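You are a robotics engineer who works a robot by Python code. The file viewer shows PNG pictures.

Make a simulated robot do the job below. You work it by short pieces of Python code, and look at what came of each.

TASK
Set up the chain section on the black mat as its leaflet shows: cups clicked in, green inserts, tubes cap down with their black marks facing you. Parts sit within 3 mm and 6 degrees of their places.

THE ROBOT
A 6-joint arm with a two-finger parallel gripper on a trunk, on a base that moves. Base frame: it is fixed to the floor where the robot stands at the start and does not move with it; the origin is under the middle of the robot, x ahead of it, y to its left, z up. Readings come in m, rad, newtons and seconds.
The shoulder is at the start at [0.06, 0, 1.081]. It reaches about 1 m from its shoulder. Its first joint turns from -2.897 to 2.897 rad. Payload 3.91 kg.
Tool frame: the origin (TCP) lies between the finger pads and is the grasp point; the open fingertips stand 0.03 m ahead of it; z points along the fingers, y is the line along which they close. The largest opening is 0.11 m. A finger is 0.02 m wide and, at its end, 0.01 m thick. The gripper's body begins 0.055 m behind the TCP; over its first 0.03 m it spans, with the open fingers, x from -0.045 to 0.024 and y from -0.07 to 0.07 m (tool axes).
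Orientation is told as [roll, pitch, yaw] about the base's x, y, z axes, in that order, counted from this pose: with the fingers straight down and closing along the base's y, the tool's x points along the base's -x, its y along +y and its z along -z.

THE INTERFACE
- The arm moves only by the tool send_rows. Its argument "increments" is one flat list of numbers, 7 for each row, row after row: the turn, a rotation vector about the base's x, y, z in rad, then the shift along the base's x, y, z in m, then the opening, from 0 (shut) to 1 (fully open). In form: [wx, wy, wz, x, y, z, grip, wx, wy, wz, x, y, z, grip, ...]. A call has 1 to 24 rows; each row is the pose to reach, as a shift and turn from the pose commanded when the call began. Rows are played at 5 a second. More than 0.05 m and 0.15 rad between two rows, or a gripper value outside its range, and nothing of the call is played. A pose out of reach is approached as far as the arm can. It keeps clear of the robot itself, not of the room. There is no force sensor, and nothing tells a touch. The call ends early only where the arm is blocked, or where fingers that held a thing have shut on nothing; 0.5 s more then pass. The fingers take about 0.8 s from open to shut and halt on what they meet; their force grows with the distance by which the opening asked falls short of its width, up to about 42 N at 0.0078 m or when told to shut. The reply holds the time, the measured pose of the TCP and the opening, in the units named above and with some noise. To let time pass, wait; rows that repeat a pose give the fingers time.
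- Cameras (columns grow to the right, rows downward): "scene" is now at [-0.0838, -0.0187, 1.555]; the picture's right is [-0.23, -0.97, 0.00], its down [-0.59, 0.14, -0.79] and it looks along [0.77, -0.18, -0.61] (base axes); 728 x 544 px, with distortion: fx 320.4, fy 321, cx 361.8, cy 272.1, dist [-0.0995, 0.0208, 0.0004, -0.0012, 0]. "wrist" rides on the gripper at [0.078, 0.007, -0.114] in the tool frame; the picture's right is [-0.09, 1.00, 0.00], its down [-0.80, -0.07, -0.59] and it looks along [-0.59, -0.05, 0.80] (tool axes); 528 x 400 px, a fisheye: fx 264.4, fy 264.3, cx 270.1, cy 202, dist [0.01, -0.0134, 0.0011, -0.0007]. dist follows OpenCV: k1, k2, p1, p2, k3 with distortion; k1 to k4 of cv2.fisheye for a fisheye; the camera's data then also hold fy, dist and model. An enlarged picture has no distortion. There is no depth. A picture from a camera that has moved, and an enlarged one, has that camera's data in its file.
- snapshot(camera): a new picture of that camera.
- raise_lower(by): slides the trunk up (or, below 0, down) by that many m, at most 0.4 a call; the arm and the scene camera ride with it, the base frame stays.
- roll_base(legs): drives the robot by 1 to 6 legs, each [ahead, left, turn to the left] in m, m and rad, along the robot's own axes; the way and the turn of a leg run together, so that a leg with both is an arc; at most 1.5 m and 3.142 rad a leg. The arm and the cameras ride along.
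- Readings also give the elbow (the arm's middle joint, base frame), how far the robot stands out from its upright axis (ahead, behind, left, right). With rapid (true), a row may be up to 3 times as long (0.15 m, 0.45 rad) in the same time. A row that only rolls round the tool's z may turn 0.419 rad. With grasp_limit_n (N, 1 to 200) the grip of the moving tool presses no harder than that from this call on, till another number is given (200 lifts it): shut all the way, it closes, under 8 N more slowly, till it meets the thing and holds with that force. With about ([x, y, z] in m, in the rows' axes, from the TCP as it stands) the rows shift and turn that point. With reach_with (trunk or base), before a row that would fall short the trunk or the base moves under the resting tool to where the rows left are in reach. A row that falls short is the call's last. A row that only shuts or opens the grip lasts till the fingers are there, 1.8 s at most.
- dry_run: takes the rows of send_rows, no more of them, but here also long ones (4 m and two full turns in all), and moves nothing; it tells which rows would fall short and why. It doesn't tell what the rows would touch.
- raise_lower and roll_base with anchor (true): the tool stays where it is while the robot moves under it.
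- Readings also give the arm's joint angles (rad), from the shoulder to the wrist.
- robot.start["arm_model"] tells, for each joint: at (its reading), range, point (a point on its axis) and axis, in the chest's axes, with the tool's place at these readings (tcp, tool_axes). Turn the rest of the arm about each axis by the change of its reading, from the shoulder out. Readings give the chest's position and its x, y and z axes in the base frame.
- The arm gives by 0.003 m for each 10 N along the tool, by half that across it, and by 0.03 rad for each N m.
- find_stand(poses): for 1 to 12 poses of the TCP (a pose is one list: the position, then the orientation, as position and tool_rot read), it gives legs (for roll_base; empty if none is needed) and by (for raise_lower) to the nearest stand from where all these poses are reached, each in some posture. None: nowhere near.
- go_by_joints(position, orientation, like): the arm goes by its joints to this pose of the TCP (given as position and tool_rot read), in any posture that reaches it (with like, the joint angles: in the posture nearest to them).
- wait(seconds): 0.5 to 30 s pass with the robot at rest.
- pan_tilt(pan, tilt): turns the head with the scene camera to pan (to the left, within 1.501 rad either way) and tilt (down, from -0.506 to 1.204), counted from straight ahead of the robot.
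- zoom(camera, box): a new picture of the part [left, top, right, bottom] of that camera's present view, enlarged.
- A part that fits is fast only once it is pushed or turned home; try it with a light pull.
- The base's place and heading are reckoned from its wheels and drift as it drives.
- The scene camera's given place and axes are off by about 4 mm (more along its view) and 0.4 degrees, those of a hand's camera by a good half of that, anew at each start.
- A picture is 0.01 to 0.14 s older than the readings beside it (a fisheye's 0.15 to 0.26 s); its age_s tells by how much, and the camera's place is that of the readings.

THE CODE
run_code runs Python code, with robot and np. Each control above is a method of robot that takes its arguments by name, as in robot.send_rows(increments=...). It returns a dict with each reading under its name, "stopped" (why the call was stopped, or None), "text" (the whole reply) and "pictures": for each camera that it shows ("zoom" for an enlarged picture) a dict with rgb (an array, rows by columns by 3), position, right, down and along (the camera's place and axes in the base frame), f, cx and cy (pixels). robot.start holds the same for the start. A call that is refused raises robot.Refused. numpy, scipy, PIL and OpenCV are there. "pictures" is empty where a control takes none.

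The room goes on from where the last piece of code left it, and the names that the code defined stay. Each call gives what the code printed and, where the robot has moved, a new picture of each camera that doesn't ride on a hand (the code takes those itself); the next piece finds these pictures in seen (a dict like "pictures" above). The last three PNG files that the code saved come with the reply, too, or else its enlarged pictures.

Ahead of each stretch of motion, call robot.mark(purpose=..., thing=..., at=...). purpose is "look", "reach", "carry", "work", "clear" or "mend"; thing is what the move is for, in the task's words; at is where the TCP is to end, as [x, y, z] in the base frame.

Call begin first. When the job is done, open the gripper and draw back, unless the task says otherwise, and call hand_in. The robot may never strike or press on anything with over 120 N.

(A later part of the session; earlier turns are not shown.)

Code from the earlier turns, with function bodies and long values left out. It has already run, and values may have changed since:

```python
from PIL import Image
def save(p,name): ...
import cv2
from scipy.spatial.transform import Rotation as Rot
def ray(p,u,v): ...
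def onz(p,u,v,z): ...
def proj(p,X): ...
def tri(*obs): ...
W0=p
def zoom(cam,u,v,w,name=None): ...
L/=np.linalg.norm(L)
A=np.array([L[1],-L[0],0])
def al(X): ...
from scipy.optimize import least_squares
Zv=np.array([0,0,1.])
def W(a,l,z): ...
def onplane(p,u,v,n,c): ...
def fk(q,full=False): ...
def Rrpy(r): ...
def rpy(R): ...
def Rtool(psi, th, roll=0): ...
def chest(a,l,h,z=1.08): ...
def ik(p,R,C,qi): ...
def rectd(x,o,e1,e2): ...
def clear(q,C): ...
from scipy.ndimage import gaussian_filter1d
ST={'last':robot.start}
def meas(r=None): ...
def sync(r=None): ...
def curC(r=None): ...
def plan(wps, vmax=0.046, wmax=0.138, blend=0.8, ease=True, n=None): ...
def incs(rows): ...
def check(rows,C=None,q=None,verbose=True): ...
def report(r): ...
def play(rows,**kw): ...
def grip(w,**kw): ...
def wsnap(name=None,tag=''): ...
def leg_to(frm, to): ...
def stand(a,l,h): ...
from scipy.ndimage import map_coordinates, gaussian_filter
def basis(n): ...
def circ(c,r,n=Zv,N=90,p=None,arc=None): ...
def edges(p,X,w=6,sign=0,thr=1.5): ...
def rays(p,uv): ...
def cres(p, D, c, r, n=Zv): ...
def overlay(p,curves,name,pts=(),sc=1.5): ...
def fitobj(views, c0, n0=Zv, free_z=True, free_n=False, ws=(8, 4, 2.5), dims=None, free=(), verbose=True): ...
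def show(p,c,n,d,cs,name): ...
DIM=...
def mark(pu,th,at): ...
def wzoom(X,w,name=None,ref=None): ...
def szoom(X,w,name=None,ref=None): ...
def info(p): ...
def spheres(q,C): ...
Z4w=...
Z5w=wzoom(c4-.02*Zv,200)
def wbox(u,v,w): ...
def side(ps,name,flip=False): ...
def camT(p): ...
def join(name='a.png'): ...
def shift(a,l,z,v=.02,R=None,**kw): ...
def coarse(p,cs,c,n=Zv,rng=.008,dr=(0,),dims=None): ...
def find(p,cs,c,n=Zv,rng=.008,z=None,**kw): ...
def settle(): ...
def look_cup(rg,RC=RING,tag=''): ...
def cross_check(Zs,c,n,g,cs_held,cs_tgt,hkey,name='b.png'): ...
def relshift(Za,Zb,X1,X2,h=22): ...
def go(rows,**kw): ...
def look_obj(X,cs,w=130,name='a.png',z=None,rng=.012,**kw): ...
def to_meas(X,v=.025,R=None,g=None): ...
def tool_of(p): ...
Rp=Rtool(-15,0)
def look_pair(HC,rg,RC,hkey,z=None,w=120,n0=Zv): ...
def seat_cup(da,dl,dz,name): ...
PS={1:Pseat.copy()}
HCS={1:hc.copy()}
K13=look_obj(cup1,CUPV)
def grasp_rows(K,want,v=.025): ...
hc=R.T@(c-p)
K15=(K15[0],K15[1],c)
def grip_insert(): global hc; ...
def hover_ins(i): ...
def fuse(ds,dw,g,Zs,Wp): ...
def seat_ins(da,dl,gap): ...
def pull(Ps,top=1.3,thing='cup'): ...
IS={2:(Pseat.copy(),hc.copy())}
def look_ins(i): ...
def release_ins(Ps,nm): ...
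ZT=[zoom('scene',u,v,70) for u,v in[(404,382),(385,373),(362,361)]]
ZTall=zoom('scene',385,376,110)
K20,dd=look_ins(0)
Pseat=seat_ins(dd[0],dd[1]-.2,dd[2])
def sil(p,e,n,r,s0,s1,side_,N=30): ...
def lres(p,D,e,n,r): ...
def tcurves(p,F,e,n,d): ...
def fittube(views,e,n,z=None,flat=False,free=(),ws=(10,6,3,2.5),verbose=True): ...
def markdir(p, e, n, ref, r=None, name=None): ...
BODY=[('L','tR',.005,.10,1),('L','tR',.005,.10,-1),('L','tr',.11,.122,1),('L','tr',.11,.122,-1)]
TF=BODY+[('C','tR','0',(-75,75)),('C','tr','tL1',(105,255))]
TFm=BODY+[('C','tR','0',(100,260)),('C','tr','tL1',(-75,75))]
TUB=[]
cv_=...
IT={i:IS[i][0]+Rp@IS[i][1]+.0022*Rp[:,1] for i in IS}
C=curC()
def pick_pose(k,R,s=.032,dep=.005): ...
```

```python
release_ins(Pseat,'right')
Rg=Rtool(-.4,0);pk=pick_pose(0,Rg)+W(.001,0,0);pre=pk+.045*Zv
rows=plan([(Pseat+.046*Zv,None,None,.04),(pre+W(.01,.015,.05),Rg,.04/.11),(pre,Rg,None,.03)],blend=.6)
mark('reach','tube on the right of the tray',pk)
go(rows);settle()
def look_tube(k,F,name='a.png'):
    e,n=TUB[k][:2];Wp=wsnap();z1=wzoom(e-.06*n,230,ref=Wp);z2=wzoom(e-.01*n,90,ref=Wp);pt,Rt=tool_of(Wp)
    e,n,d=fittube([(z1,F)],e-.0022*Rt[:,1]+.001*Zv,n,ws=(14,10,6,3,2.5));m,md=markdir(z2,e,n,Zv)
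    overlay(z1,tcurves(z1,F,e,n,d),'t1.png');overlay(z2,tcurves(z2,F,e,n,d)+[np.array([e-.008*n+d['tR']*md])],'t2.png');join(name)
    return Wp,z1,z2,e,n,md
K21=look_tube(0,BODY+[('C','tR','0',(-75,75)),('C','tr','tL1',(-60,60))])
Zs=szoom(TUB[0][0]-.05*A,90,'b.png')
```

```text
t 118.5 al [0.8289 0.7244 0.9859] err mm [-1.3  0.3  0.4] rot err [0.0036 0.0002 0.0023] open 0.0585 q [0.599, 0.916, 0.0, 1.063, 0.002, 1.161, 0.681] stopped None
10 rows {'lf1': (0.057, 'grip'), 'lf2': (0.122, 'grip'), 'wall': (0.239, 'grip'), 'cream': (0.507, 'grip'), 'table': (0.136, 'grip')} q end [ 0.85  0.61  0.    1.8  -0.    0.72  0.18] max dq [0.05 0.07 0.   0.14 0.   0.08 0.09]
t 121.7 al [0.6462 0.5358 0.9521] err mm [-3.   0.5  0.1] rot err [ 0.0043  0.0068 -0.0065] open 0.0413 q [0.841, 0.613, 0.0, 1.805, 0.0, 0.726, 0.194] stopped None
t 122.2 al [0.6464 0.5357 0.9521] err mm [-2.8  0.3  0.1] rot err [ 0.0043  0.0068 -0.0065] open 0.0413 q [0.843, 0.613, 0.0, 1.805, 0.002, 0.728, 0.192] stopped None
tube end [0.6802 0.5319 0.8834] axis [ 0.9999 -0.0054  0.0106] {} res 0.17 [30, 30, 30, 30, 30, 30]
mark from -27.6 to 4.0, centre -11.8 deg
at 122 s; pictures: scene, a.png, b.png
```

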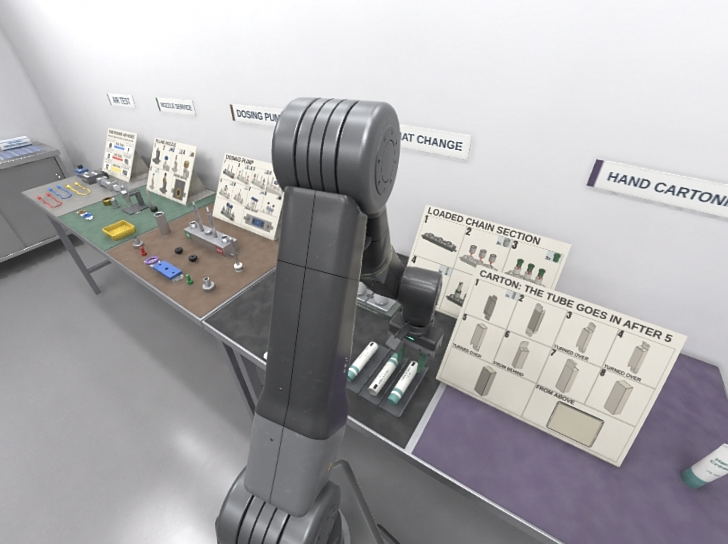

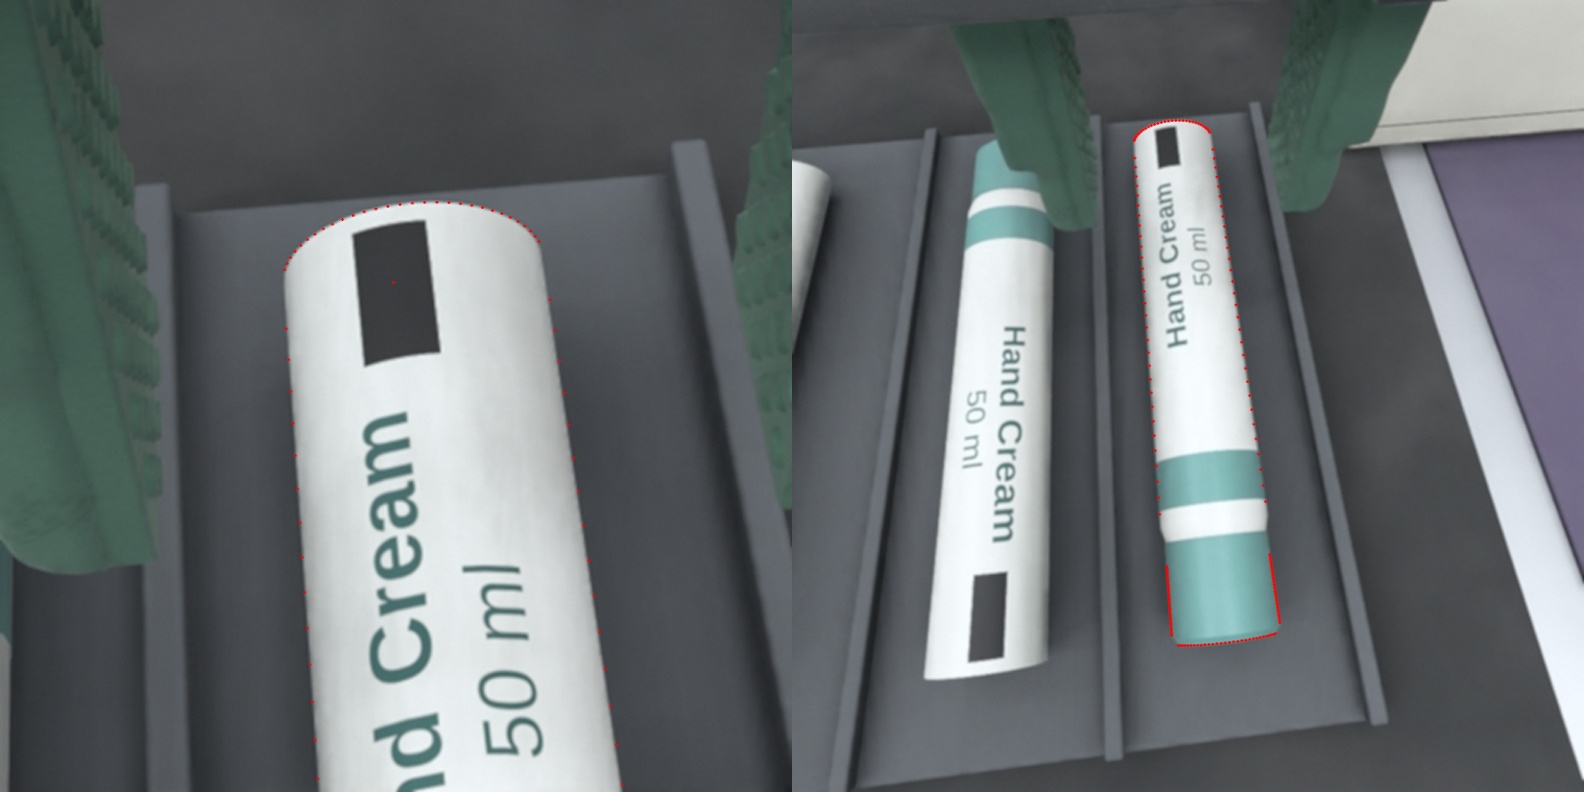

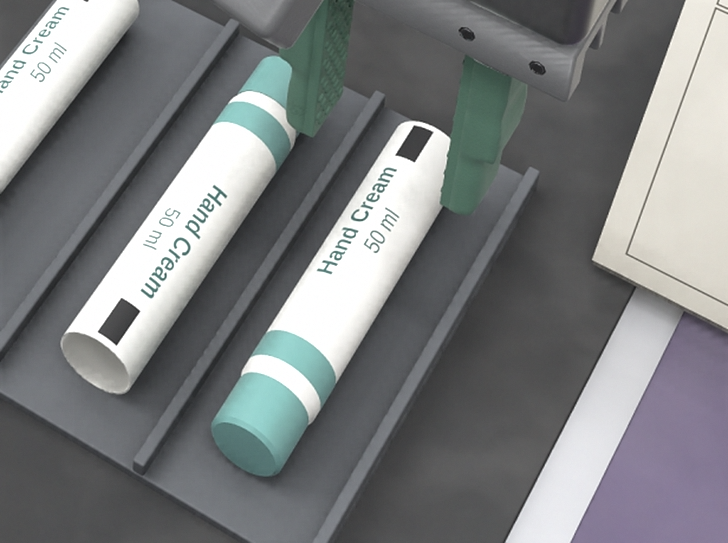

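```python
fl=lambda x,y:((791-x)/1.5,(791-y)/1.5)
b=onz(K21[2],*fl(668,175),.871);t=onplane(K21[2],*fl(673,142),A,b@A);print('rail height',al(b),al(t),t[2]-b[2])
dep=min(.0125-(t[2]-b[2])-.002,.007);print('tips below axis',dep)
def tube_grasp(K,s=.032,dep=.005):
    pt,Rt=tool_of(K[0]);R=ST['R'];sn=abs(R[2,0]);cs=-R[2,2]
    want=np.array([0,-.0022,.029-(dep-.01*sn)/cs])
    return ST['p']+K[3]-s*K[4]-(pt+Rt@want)
pk=tube_grasp(K21,dep=dep);print(al(pk))
go(plan([(pk,None,None,.02)]))
Zs=szoom(TUB[0][0]-.05*A,90,'b.png')
```

```text
rail height [0.6968 0.5033 0.871 ] [0.6968 0.5034 0.8771] 0.006130929592412349
tips below axis 0.004369070407587652
[0.6509 0.535  0.9075]
4 rows {'lf1': (0.034, 'grip'), 'lf2': (0.231, 'grip'), 'wall': (0.429, 'wrist'), 'cream': (0.506, 'grip'), 'table': (0.091, 'grip')} q end [ 0.84  0.72  0.    1.81 -0.    0.61  0.19] max dq [0.   0.04 0.   0.01 0.   0.04 0.  ]
t 123.9 al [0.6496 0.535  0.9081] err mm [-1.3  0.   0.6] rot err [ 0.003   0.0053 -0.0045] open 0.0413 q [0.846, 0.717, 0.0, 1.813, 0.002, 0.614, 0.187] stopped None
at 124 s; pictures: scene, b.png
```

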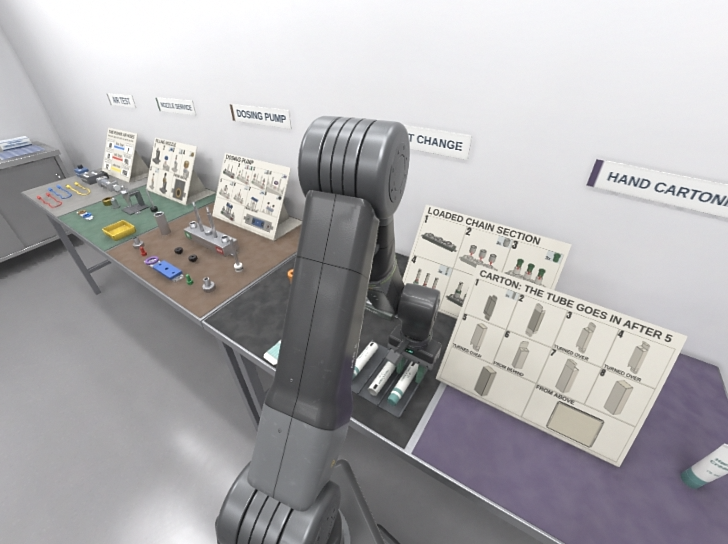

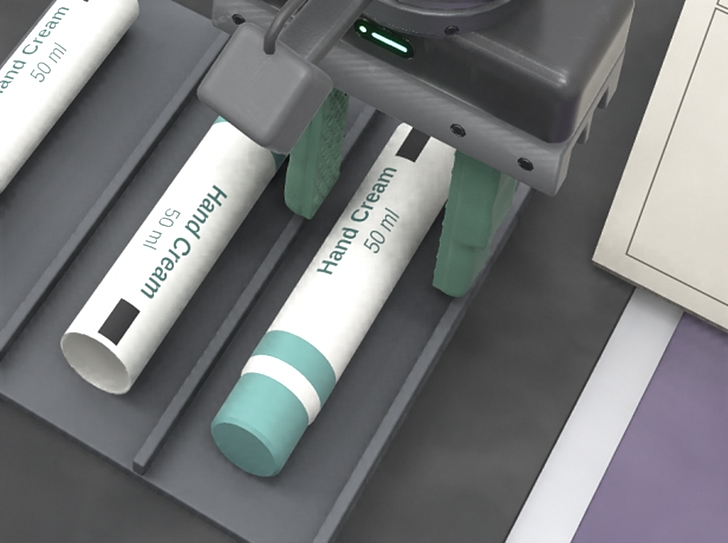

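```python
r=grip(0,grasp_limit_n=18)
HB=[('L','tR',.05,.10,1),('L','tR',.05,.10,-1),('L','tr',.11,.121,1),('L','tr',.11,.121,-1),('L','tR',.002,.015,1),('L','tR',.002,.015,-1)]
HF=HB+[('C','tR','0',(-70,70)),('C','tr','tL1',(-60,60))]
def inhand(e,n,md,F=HF,name='a.png',tool=False):
    Wp=wsnap();pt,Rt=tool_of(Wp)
    if tool: e,n,md=pt+Rt@e,Rt@n,Rt@md
    z1=wzoom(e-.062*n,270,ref=Wp);z2=wzoom(e-.012*n,110,ref=Wp)
    e,n,d=fittube([(z1,F)],e,n,ws=(10,6,3,2.5));m,md=markdir(z2,e,n,md)
    overlay(z1,tcurves(z1,F,e,n,d),'t1.png');overlay(z2,tcurves(z2,F,e,n,d)+[np.array([e-.008*n+d['tR']*md])],'t2.png');join(name)
    H=(Rt.T@(e-pt),Rt.T@n,Rt.T@md);print('in tool',*H);return H,(Wp,e,n,md)
H,_=inhand(*K21[3:6])
```

```text
t 125.6 al [0.6495 0.535  0.9079] err mm [-1.4 -0.   0.4] rot err [-0.0008  0.0006  0.0025] open 0.0234 q [0.845, 0.717, 0.0, 1.817, -0.003, 0.607, 0.185] stopped None
tube end [0.6805 0.5324 0.8839] axis [ 0.9994 -0.0008  0.0343] {} res 0.33 [30, 30, 30, 30, 30, 30, 30, 30]
mark from -22.7 to 8.1, centre -7.3 deg
in tool [-0.0307 -0.0023  0.0249] [-0.9993  0.0039 -0.0359] [ 0.0351  0.3256 -0.9448]
at 126 s; pictures: scene, a.png
```

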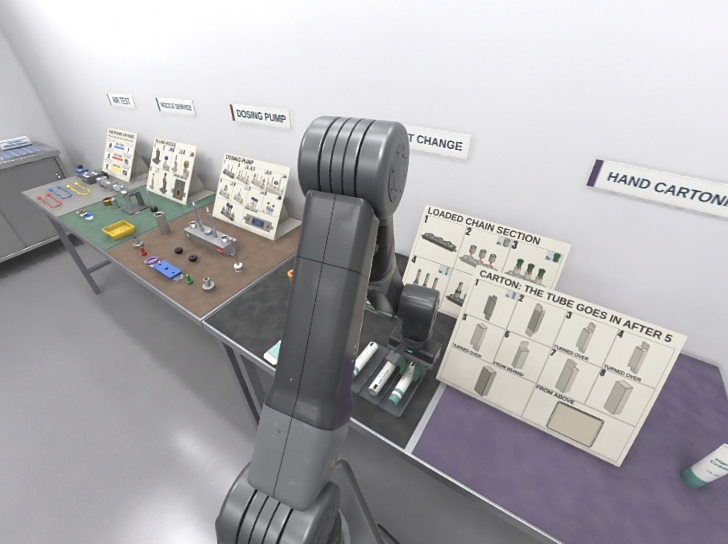

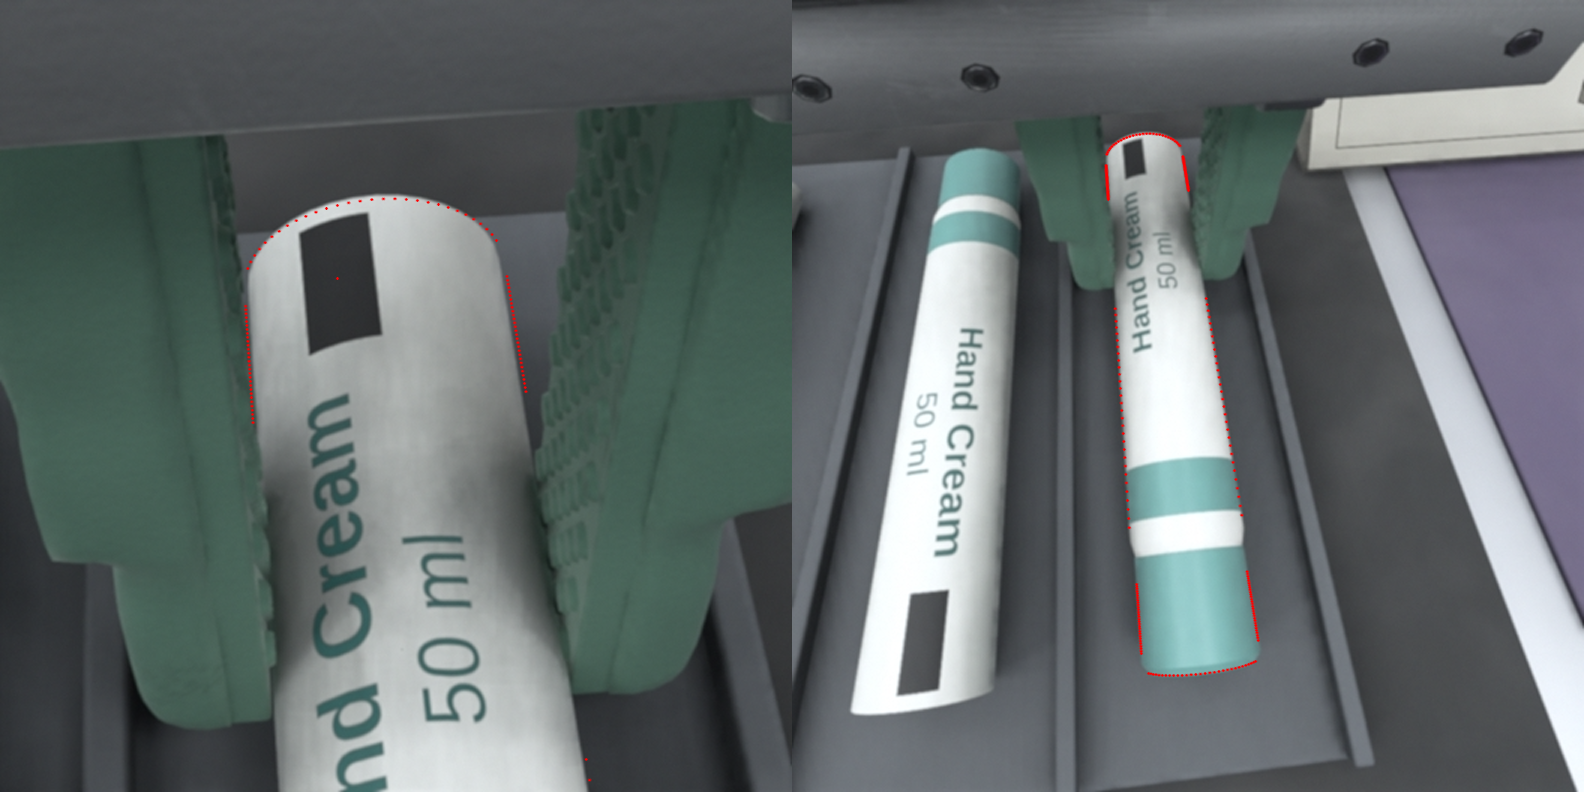

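```python
Wp,e,n,md=_;pt,Rt=tool_of(Wp)
HO=[('L','tR',.002,.015,1),('L','tR',.002,.015,-1),('C','tR','0',(-70,70))]
HM=[('L','tR',.05,.095,1),('L','tR',.05,.095,-1),('L','tr',.108,.12,1),('L','tr',.108,.12,-1),('C','tr','tL1',(-60,60))]
z1=wzoom(e-.088*n,170,ref=Wp);z2=wzoom(e-.012*n,110,ref=Wp)
fittube([(z1,HM),(z2,HO)],e,n,free=('tr','tL1'))
e,n,d=fittube([(z1,HM),(z2,HO)],e,n,flat=True,free=('tr','tL1'));DIM.update(tr=d['tr'],tL1=d['tL1'],tL=d['tL1']+.0007)
m,md=markdir(z2,e,n,Zv);overlay(z1,tcurves(z1,HM,e,n,d),'t1.png');overlay(z2,tcurves(z2,HO,e,n,d),'t2.png');join()
H=(Rt.T@(e-pt),Rt.T@n,Rt.T@md);print(H)
IT={0:W(.8305,.7245,.962),1:W(.831,.8042,.962),2:W(.831,.884,.962)}
FRONT=-(A*np.cos(np.radians(-.4))+L*np.sin(np.radians(-.4)))
def place_pose(H,i,gap):
    e,n,md=H;R=np.c_[Zv,FRONT,np.cross(Zv,FRONT)]@np.c_[n,md,np.cross(n,md)].T
    return IT[i]+(gap+DIM['tL'])*Zv-R@(e+[0,.0022,0]),R
def jpath(qa,qb,H=None,tubes=()):
    C=curC();best={};dm=9;zl=9
    for s in np.linspace(0,1,40):
        q=qa+(qb-qa)*s;p,R=fk(q);p=C[0]@p+C[1];R=C[0]@R
        for k,v in clear(q,C).items():
            if k not in best or v[0]<best[k][0]: best[k]=v
        P=[(p+R@[0,y,.025],.012) for y in(-.02,.02)]+[(x,r) for _,x,r in spheres(q,C)]
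        if H is not None: P+=[(p+R@(H[0]-t*H[1]),.0125) for t in np.linspace(0,.115,8)]
        for X,r in P:
            zl=min(zl,X[2]-r)
            for i in IT:
                top,rr=(1.04,.022) if i in tubes else (.962,.022)
                dm=min(dm,np.hypot(max(np.linalg.norm((X-IT[i])[:2])-rr,0),max(X[2]-top,0))-r)
        if round(s*39)%6==0: print('   ',al(p))
    print(best,'to cups',round(dm,3),'lowest',round(zl,3))
hov,Rq=place_pose(H,1,.025);print(al(hov),al(Rq[:,2]))
lift=ST['p']+W(-.005,.015,.12)
qa,_e=ik(lift,ST['R'],curC(),ST['last']['joint angles']);qb,_e=ik(hov,Rq,curC(),[.33,.82,0,1.66,.6,-1,-.36]);print(qa,qb,_e);jpath(qa,qb,H)
```

```text
tube end [0.6846 0.5321 0.879 ] axis [ 1.     -0.0027 -0.0045] {'tr': 0.0118, 'tL1': 0.1278} res 0.14 [30, 30, 30, 30, 30, 30, 30, 30]
tube end [0.6846 0.5321 0.8791] axis [ 1.     -0.0024 -0.0001] {'tr': 0.0118, 'tL1': 0.1278} res 0.14 [30, 30, 30, 30, 30, 30, 30, 30]
mark from -35.2 to -3.2, centre -19.2 deg
(array([-0.0348, -0.0025,  0.0296]), array([-0.9999,  0.0025, -0.0015]), array([ 0.0021,  0.3281, -0.9446]))
[0.8028 0.795  1.0807] [ 0.9468  0.3215 -0.0015]
[ 0.8028  0.4605  0.      1.7489 -0.0019  0.9307  0.2272] [ 0.38    0.7944  0.      1.7267  0.3806 -0.9848 -0.217 ] 2.5981129808859273e-16
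    [0.6458 0.55   1.0275]
    [0.695  0.5994 1.0108]
    [0.7374 0.6481 1.006 ]
    [0.7711 0.693  1.0115]
    [0.7946 0.7319 1.0254]
    [0.807  0.7631 1.0453]
    [0.8072 0.7864 1.0686]
{'lf1': (0.075, 'grip'), 'lf2': (0.197, 'grip'), 'wall': (0.333, 'grip'), 'cream': (0.527, 'grip'), 'table': (0.1, 'cam')} to cups -0.002 lowest 0.924
at 126 s; pictures: a.png
```

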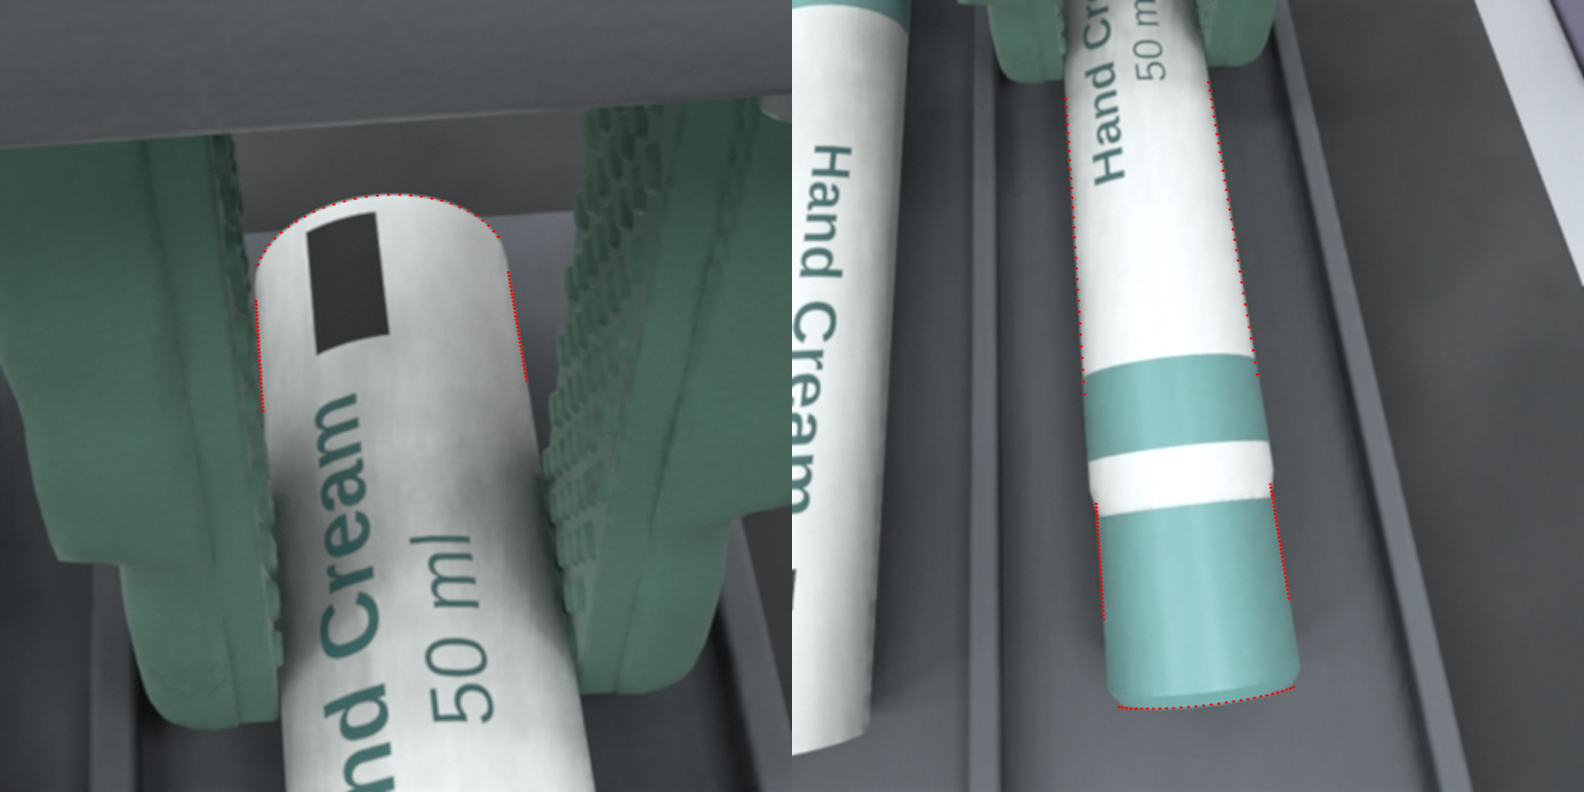

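```python
DIM.update(tR=.0122,tr=.0115,tL1=.1247,tL=.1247,tLs=.1235)
e,n,d=fittube([(z1,HM),(z2,HO)],Wp['position']+(e-Wp['position'])*.976,n,flat=True);m,md=markdir(z2,e,n,Zv)
H=(Rt.T@(e-pt),Rt.T@n,Rt.T@md);print(H)
def fkw(q,C):
    p,R=fk(q);return C[0]@p+C[1],Rot.from_matrix(C[0]@R).as_matrix()
def jplan(qs,g=None,sig=.9,vmax=.044,wmax=.132,jmax=.22,end=None):
    C=curC();qs=np.array(qs);Q=np.vstack([np.linspace(qs[i],qs[i+1],60,endpoint=False) for i in range(len(qs)-1)]+[qs[-1:]])
    def cost(Q):
        F=[fkw(q,C) for q in Q]
        return np.r_[0,np.cumsum([max(np.linalg.norm(F[i+1][0]-F[i][0])/vmax,Rot.from_matrix(F[i+1][1]@F[i][1].T).magnitude()/wmax,np.abs(Q[i+1]-Q[i]).max()/jmax) for i in range(len(Q)-1)])]
    s=cost(Q);N=200;u=np.linspace(0,s[-1],N);X=np.array([np.interp(u,s,Q[:,k]) for k in range(7)]).T
    Xe=np.r_[2*X[0]-X[:0:-1],X,2*X[-1]-X[-2::-1]];X=gaussian_filter1d(Xe,sig/s[-1]*N,axis=0)[N-1:2*N-1]
    s=cost(X);n=int(np.ceil(s[-1]+1.6));wt=np.ones(n);wt[0]=.5;wt[-2]=.6;wt[-1]=.3;t=np.cumsum(wt)/wt.sum()*s[-1]
    Y=np.array([np.interp(t,s,X[:,k]) for k in range(7)]).T
    g=ST['g'] if g is None else g
    rows=[(*fkw(q,C),ST['g']+(g-ST['g'])*np.clip((i-3)/4,0,1)) for i,q in enumerate(Y)]
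    if end is not None: rows[-1]=(end[0],end[1],g)
    return rows,Y
def cupclear(rows,Y,H=None,tubes=(),skip=0):
    C=curC();out=[];best={}
    for (p,R,g),q in zip(rows,Y):
        for k,v in clear(q,C).items():
            if k not in best or v[0]<best[k][0]: best[k]=v
        P=[(p+R@[0,y,zz],.008) for y in(-.028,.028) for zz in(-.02,0,.022)]+[(x,r) for _,x,r in spheres(q,C)]
        if H is not None: P+=[(p+R@(H[0]-t*H[1]),.0125) for t in np.linspace(0,.115,8)]
        dm=9
        for X,r in P:
            for i in IT:
                for top,rr in [(.962,.022)]+([(1.04,.0125)] if i in tubes else []):
                    dm=min(dm,np.hypot(max(np.linalg.norm((X-IT[i])[:2])-rr,0),max(X[2]-top,0))-r)
        print(al(p).round(3),q.round(2),'cups',round(dm,3),'low',round(min(X[2]-r for X,r in P),3))
    print(best)
C=curC();hov,Rq=place_pose(H,1,.012)
q_0=ik(ST['p'],ST['R'],C,ST['last']['joint angles'])[0]
qa=ik(ST['p']+W(-.005,.012,.13),Rtool(2,8),C,q_0)[0]
qb=ik(hov+W(-.012,-.005,.05),Rq,C,qb)[0];qc=ik(hov,Rq,C,qb)[0]
rows,Y=jplan([q_0,ik(ST['p']+.035*Zv,ST['R'],C,q_0)[0],qa,qb,qc],end=(hov,Rq),sig=.6);cupclear(rows,Y,H)
print(robot.dry_run(increments=incs(rows)))
```

```text
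tube end [0.6819 0.5324 0.8826] axis [ 1.     -0.0024 -0.0002] {} res 0.15 [30, 30, 30, 30, 30, 30, 30, 30]
mark from -35.2 to -3.2, centre -19.2 deg
(array([-0.0321, -0.0022,  0.0262]), array([-0.9999,  0.0024, -0.0013]), array([ 0.002 ,  0.3281, -0.9446]))
[0.652 0.536 0.928] [ 0.84  0.67  0.    1.81 -0.    0.65  0.19] cups 0.161 low 0.889
[0.652 0.539 0.97 ] [ 0.83  0.57  0.    1.81 -0.01  0.72  0.2 ] cups 0.174 low 0.927
[0.651 0.546 1.011] [ 0.81  0.46  0.    1.82 -0.03  0.75  0.21] cups 0.196 low 0.963
[0.664 0.565 1.032] [ 0.77  0.42  0.    1.82 -0.01  0.68  0.19] cups 0.177 low 0.976
[0.686 0.59  1.031] [0.74 0.43 0.   1.82 0.02 0.56 0.15] cups 0.144 low 0.967
[0.707 0.615 1.031] [0.71 0.46 0.   1.81 0.05 0.42 0.12] cups 0.113 low 0.959
[0.727 0.641 1.033] [0.67 0.48 0.   1.8  0.09 0.29 0.08] cups 0.089 low 0.954
[0.745 0.665 1.038] [0.64 0.51 0.   1.8  0.13 0.15 0.04] cups 0.074 low 0.953
[0.76  0.689 1.044] [ 0.6   0.53  0.    1.79  0.16  0.   -0.  ] cups 0.059 low 0.954
[0.774 0.711 1.053] [ 0.57  0.56  0.    1.78  0.2  -0.14 -0.04] cups 0.045 low 0.959
[0.784 0.731 1.063] [ 0.53  0.59  0.    1.78  0.24 -0.29 -0.08] cups 0.034 low 0.966
[0.792 0.749 1.075] [ 0.5   0.61  0.    1.77  0.28 -0.43 -0.12] cups 0.029 low 0.976
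[0.796 0.765 1.088] [ 0.46  0.64  0.    1.76  0.32 -0.58 -0.16] cups 0.035 low 0.988
[0.797 0.778 1.1  ] [ 0.42  0.67  0.    1.76  0.36 -0.73 -0.2 ] cups 0.041 low 0.995
[0.798 0.79  1.102] [ 0.39  0.72  0.    1.74  0.39 -0.9  -0.23] cups 0.044 low 0.993
[0.804 0.795 1.079] [ 0.38  0.8   0.    1.72  0.38 -0.98 -0.22] cups 0.021 low 0.966
[0.806 0.796 1.067] [ 0.38  0.83  0.    1.72  0.37 -1.01 -0.2 ] cups 0.009 low 0.954
{'lf1': (0.044, 'grip'), 'lf2': (0.202, 'grip'), 'wall': (0.347, 'grip'), 'cream': (0.507, 'grip'), 'table': (0.086, 'cam')}
{'stopped': None, 'text': 'every row is in reach', 'every row is in reach': '', 'pictures': {}}
at 126 s; pictures: scene
```

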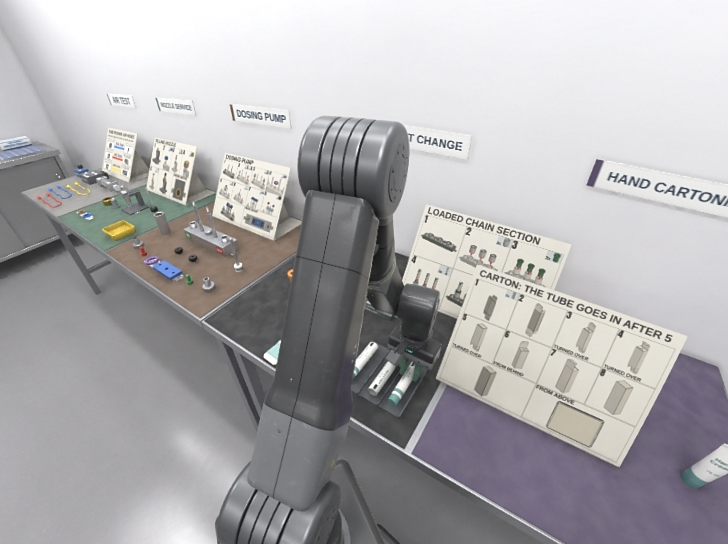

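```python
mark('carry','tube, cap down, to the middle insert',hov-.062*Zv)
play(rows);settle()
def inhand(H,FM=None,FO=None,name='a.png'):
    FM=FM or HM;FO=FO or HO
    Wp=wsnap();pt,Rt=tool_of(Wp);e,n,md=pt+Rt@H[0],Rt@H[1],Rt@H[2]
    z1=wzoom(e-.088*n,170,ref=Wp);z2=wzoom(e-.012*n,110,ref=Wp)
    e,n,d=fittube([(z1,FM),(z2,FO)],e,n);m,md=markdir(z2,e,n,md)
    overlay(z1,tcurves(z1,FM,e,n,d),'t1.png');overlay(z2,tcurves(z2,FO,e,n,d)+[np.array([e-.008*n+d['tR']*md])],'t2.png');join(name)
    H=(Rt.T@(e-pt),Rt.T@n,Rt.T@md);print('in tool',*H);return H,(Wp,e,n,md)
H,K22=inhand(H)
Zs=szoom(IT[1]+.05*Zv,90,'b.png');Zs2=szoom(IT[1]+.01*Zv,56,'c.png')
```

```text
t 129.4 al [0.8037 0.7954 1.0674] err mm [-2.4 -0.5  0.8] rot err [0.005  0.001  0.0022] open 0.0227 q [0.389, 0.827, 0.0, 1.724, 0.361, -1.009, -0.19] stopped None
t 129.9 al [0.8042 0.7956 1.0673] err mm [-1.9 -0.3  0.7] rot err [0.0054 0.003  0.0032] open 0.0227 q [0.389, 0.827, 0.0, 1.723, 0.361, -1.005, -0.192] stopped None
tube end [0.8304 0.8006 1.0988] axis [-0.0102 -0.0037  0.9999] {} res 0.29 [30, 30, 30, 30, 30, 30, 30, 26]
mark from -15.4 to 16.6, centre 0.6 deg
in tool [-0.0321 -0.0021  0.0262] [-0.9999  0.0037 -0.016 ] [ 0.0164  0.318  -0.9479]
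at 130 s; pictures: scene, a.png, b.png, c.png
```

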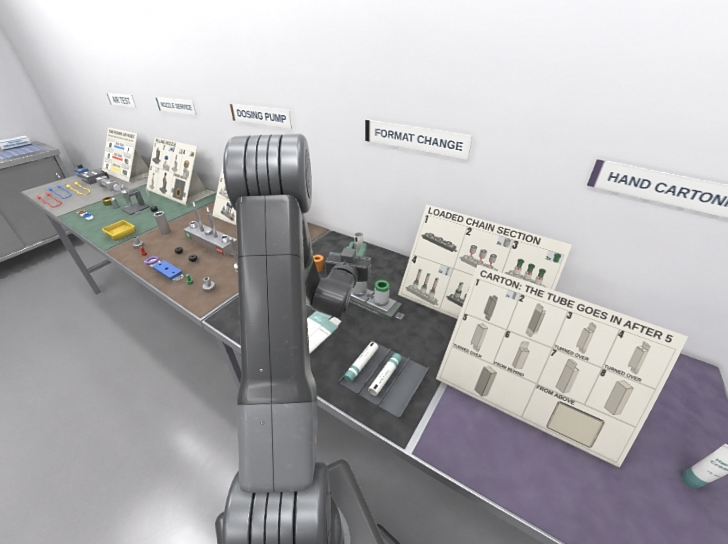

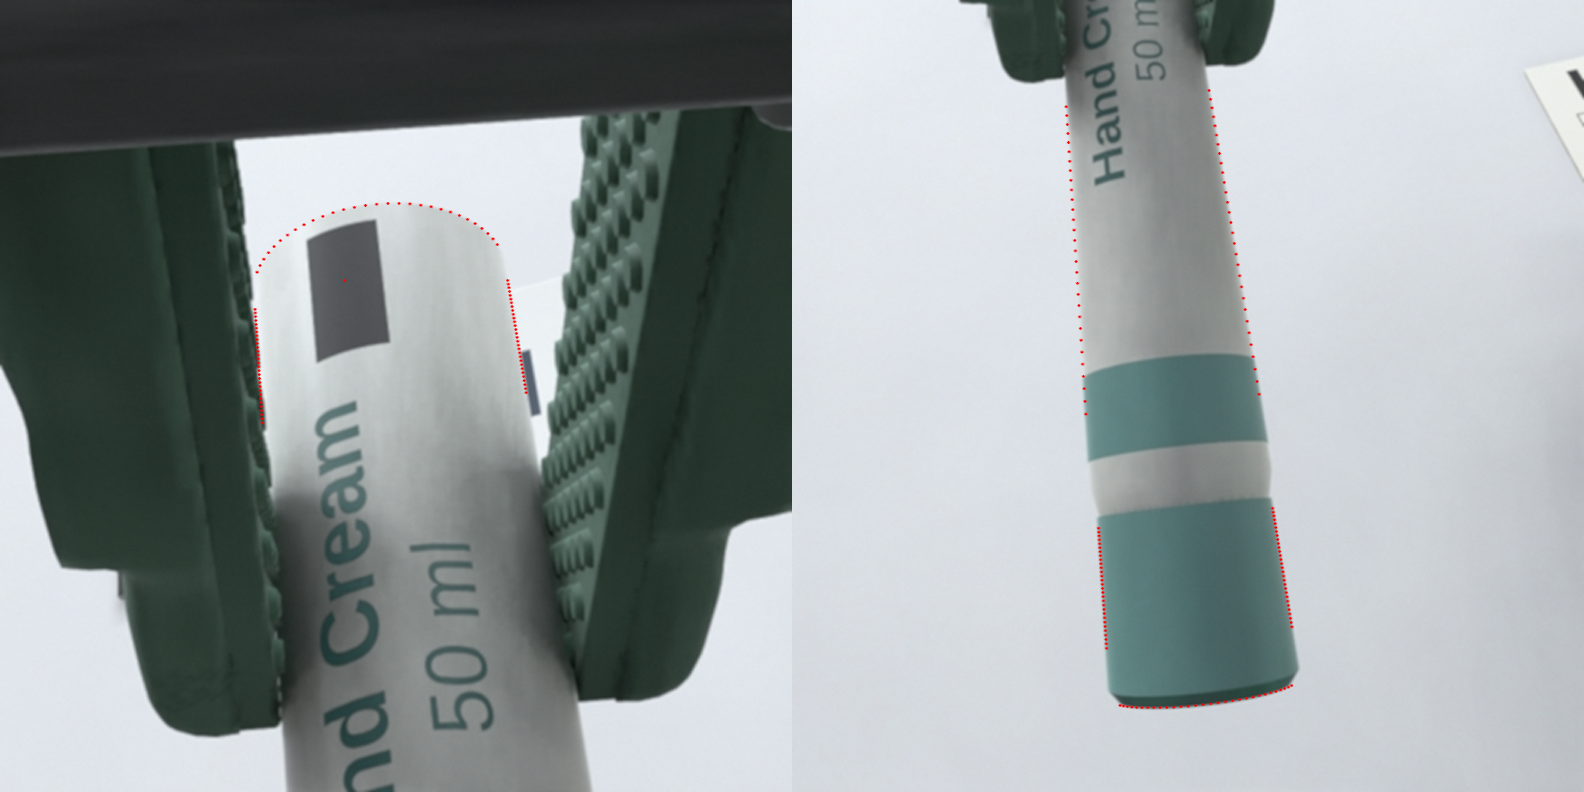

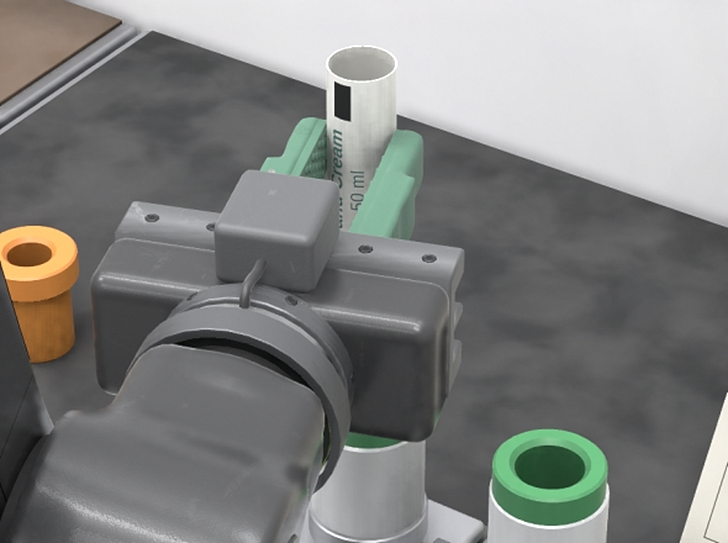

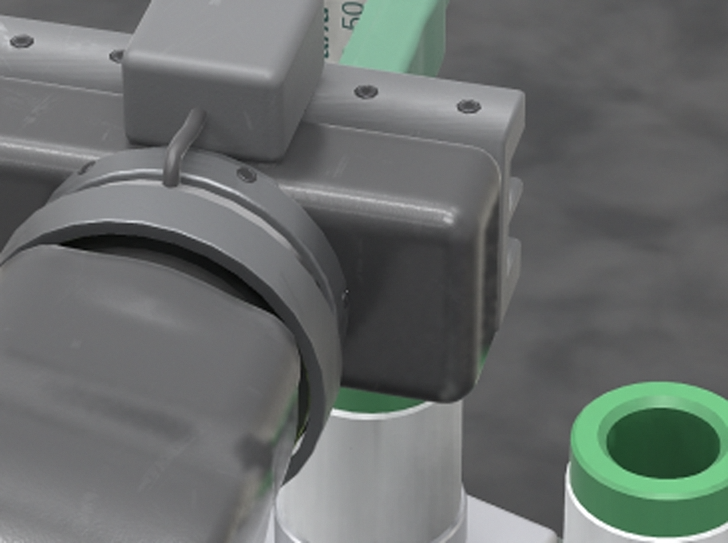

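```python
Wp=K22[0];print(proj(Wp,[IT[0],IT[1],IT[2]]))
Image.fromarray(Wp['rgb'][::-1,::-1]).resize((1056,800),Image.LANCZOS).save('a.png')
DIM.update(tRs=.0124)
INST=[('iR','i1',(90,270),0),('ir','ic',(100,260),0),('iR','iF',(-70,70),0)]
g0,_,_=find(Zs,INST,IT[0],z=.962)
et,_,_=find(Zs,[('tRs','0',(80,280),0)],onz(Zs,362,63,1.099),z=1.099)
g1,_,_=find(Zs,[('iR','iF',(-25,45),0)],IT[1]+g0-IT[0],rng=.003,z=.962)
print('insert by neighbour',al(g0+IT[1]-IT[0]),'direct',al(g1),'tube top',al(et))
overlay(Zs,[circ(et,.0124),circ(g0-.001*Zv,.0206),circ(g1-.0122*Zv,.0206)],'b.png')
# fingertips of the scene picture against the readings
p,R=meas();print('tips proj',proj(Zs,[p+R@[-.01,y,.03]+g0-IT[0] for y in(.0125,-.0125)]))
```

```text
[[ 90.4117  20.0027]
 [251.9735 -14.7324]
 [379.245   -6.9437]]
fit al [0.8273 0.7217 0.962 ] n [0. 0. 1.] {} med res 0.2 [45, 40, 35]
fit al [0.8316 0.805  1.099 ] n [0. 0. 1.] {} med res 0.25 [49]
fit al [0.8284 0.8007 0.962 ] n [0. 0. 1.] {} med res 0.06 [17]
insert by neighbour [0.8278 0.8014 0.962 ] direct [0.8284 0.8007 0.962 ] tube top [0.8316 0.805  1.099 ]
tips proj [[329.6712 119.2786]
 [399.1686 128.8217]]
at 130 s; pictures: a.png, b.png
```

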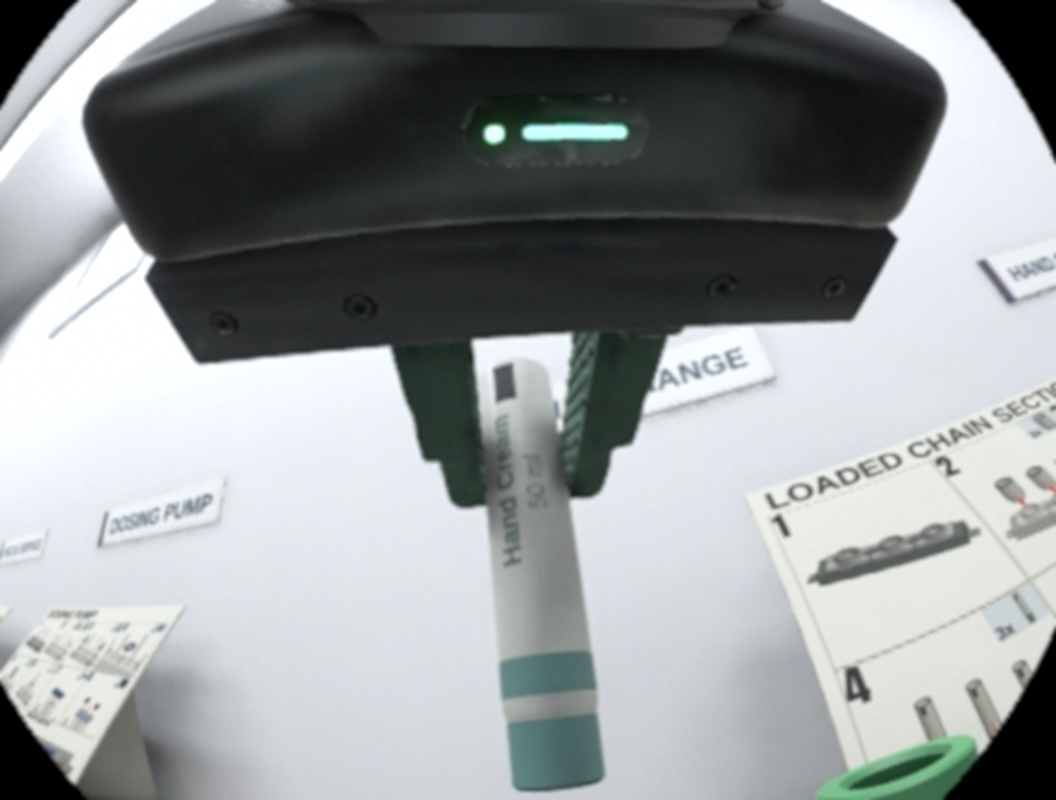

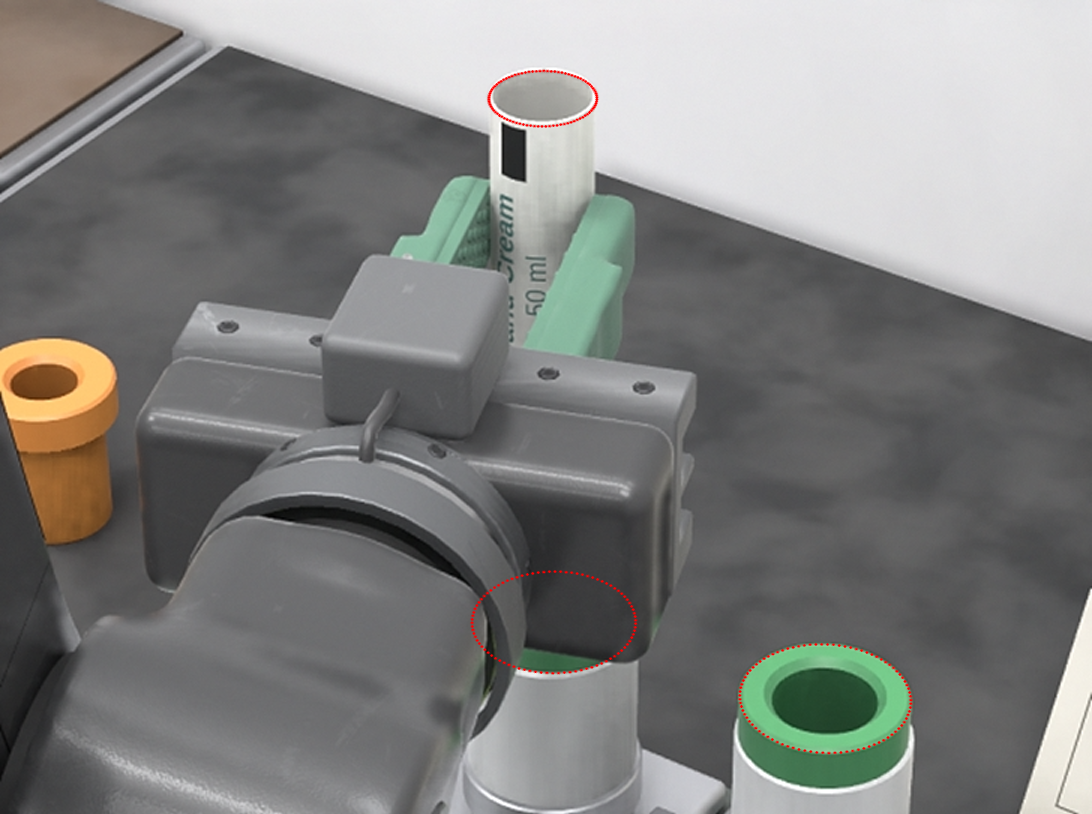

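```python
zq=wbox(82,50,100);pt,Rt=tool_of(Wp)
DIM.update(iR2=.0196,ir2=.0148)
IG=[('iR2','0',(100,260),0),('ir2','0',(-70,70),0),('ir','ic',(130,230),0)]
c0=onz(Wp,(1055-897)/2,(799-771)/2,.962);o,dv=ray(Wp,(1055-897)/2,(799-771)/2);c0=o+dv*np.linalg.norm(IT[0]-o);print(al(c0))
gq,_,_=find(zq,IG,c0,rng=.004);show(zq,gq,Zv,DIM,IG,'a.png')
e,n=K22[1:3];print('tube cap',al(e-DIM['tL']*n),'tube at grip',al(e-.032*n))
def tipc(p,uv1,uv2,op,g):
    pt,Rt=tool_of(p);o,d1=ray(p,*uv1);o,d2=ray(p,*uv2)
    s=np.linalg.lstsq(np.c_[d1,-d2],Rt[:,1]*(op+g),rcond=None)[0];return Rt.T@(o+(s[0]*d1+s[1]*d2)/2-pt)
for g in(0,.001,.002,.003):
    print(g,tipc(K15[1],(676/1.5,511/1.5),(38/1.5,567/1.5),.0668,g),tipc(W0,(356,143),(176,160),.11,g),tipc(z2,fl(585,693),fl(277,721),.0234,g),tipc(Z5w,(510/1.5,345/1.5),(246/1.5,368/1.5),.043,g),tipc(Z4w,(595/1.5,342/1.5),(138/1.5,380/1.5),.076,g))
```

```text
[0.828  0.7199 0.957 ]
fit al [0.8296 0.7194 0.9579] n [0. 0. 1.] {} med res 0.08 [40, 35, 25]
tube cap [0.8316 0.8011 0.9741] tube at grip [0.8307 0.8007 1.0668]
0 [ 0.0142 -0.0018  0.023 ] [ 0.0119 -0.0024  0.0267] [ 0.1369  0.0156 -0.2428] [ 0.0146 -0.0017  0.0215] [ 0.0134 -0.002   0.0243]
0.001 [ 0.0133 -0.002   0.0251] [ 0.0114 -0.0025  0.028 ] [ 0.1395  0.016  -0.2483] [ 0.0132 -0.002   0.0247] [ 0.0125 -0.0021  0.0261]
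0.002 [ 0.0123 -0.0021  0.0271] [ 0.0108 -0.0026  0.0293] [ 0.142   0.0164 -0.2538] [ 0.0117 -0.0022  0.0278] [ 0.0117 -0.0022  0.028 ]
0.003 [ 0.0114 -0.0022  0.0292] [ 0.0102 -0.0027  0.0306] [ 0.1445  0.0168 -0.2593] [ 0.0102 -0.0024  0.031 ] [ 0.0108 -0.0023  0.0298]
at 130 s; pictures: a.png
```

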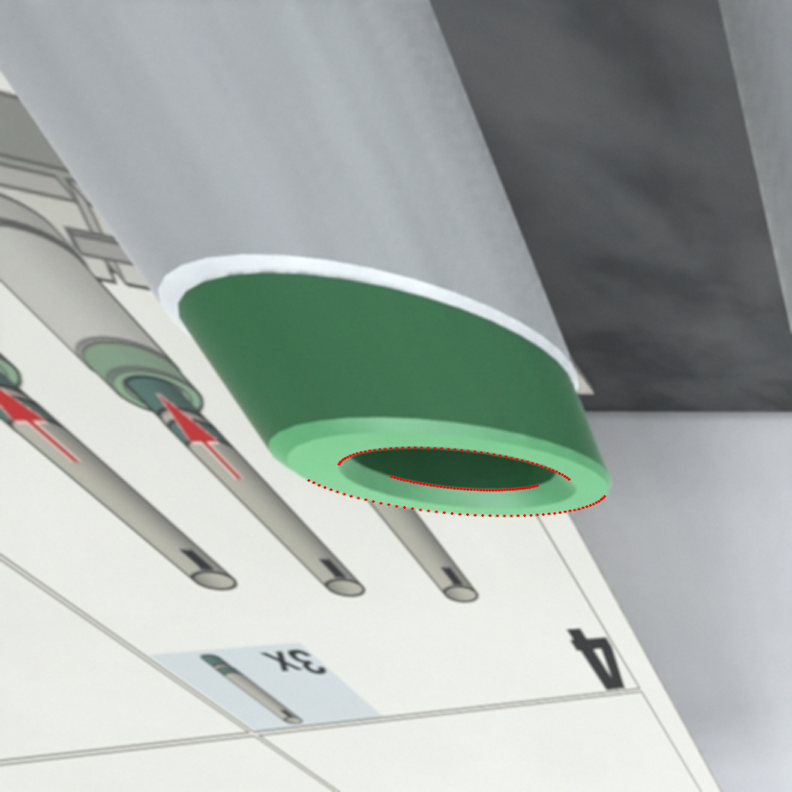

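```python
o,dv=ray(K13[1],376/1.5,467/1.5);cc=K13[2]
ts=np.linspace(.17,.26,900);X=o+ts[:,None]*dv;rr=np.linalg.norm((X-cc)[:,:2],axis=1);i=np.where(rr<.0167)[0][-1];cD=cc[2]-X[i,2];print('cup depth',cD)
Pe=ST['p']+W(.3,-1.2,-16)/1000;M=meas()[0]
play(plan([(Pe+.003*Zv,None,None,.008),(Pe-.014*Zv,None,None,.007)],blend=.2));print('moved',al(meas()[0]-M)*1000)
Zs=szoom(IT[1]+.04*Zv,90,'b.png');Wp=wsnap();Image.fromarray(Wp['rgb'][::-1,::-1]).resize((1056,800),Image.LANCZOS).save('a.png')
```

```text
cup depth 0.04238054951904713
t 131.4 al [0.8056 0.7952 1.0365] err mm [-0.8  0.6 -0.1] rot err [0.003  0.0003 0.0042] open 0.0227 q [0.389, 0.902, 0.0, 1.721, 0.346, -1.077, -0.164] stopped None
moved [  1.4534  -0.3708 -30.8   ]
at 131 s; pictures: scene, b.png, a.png
```

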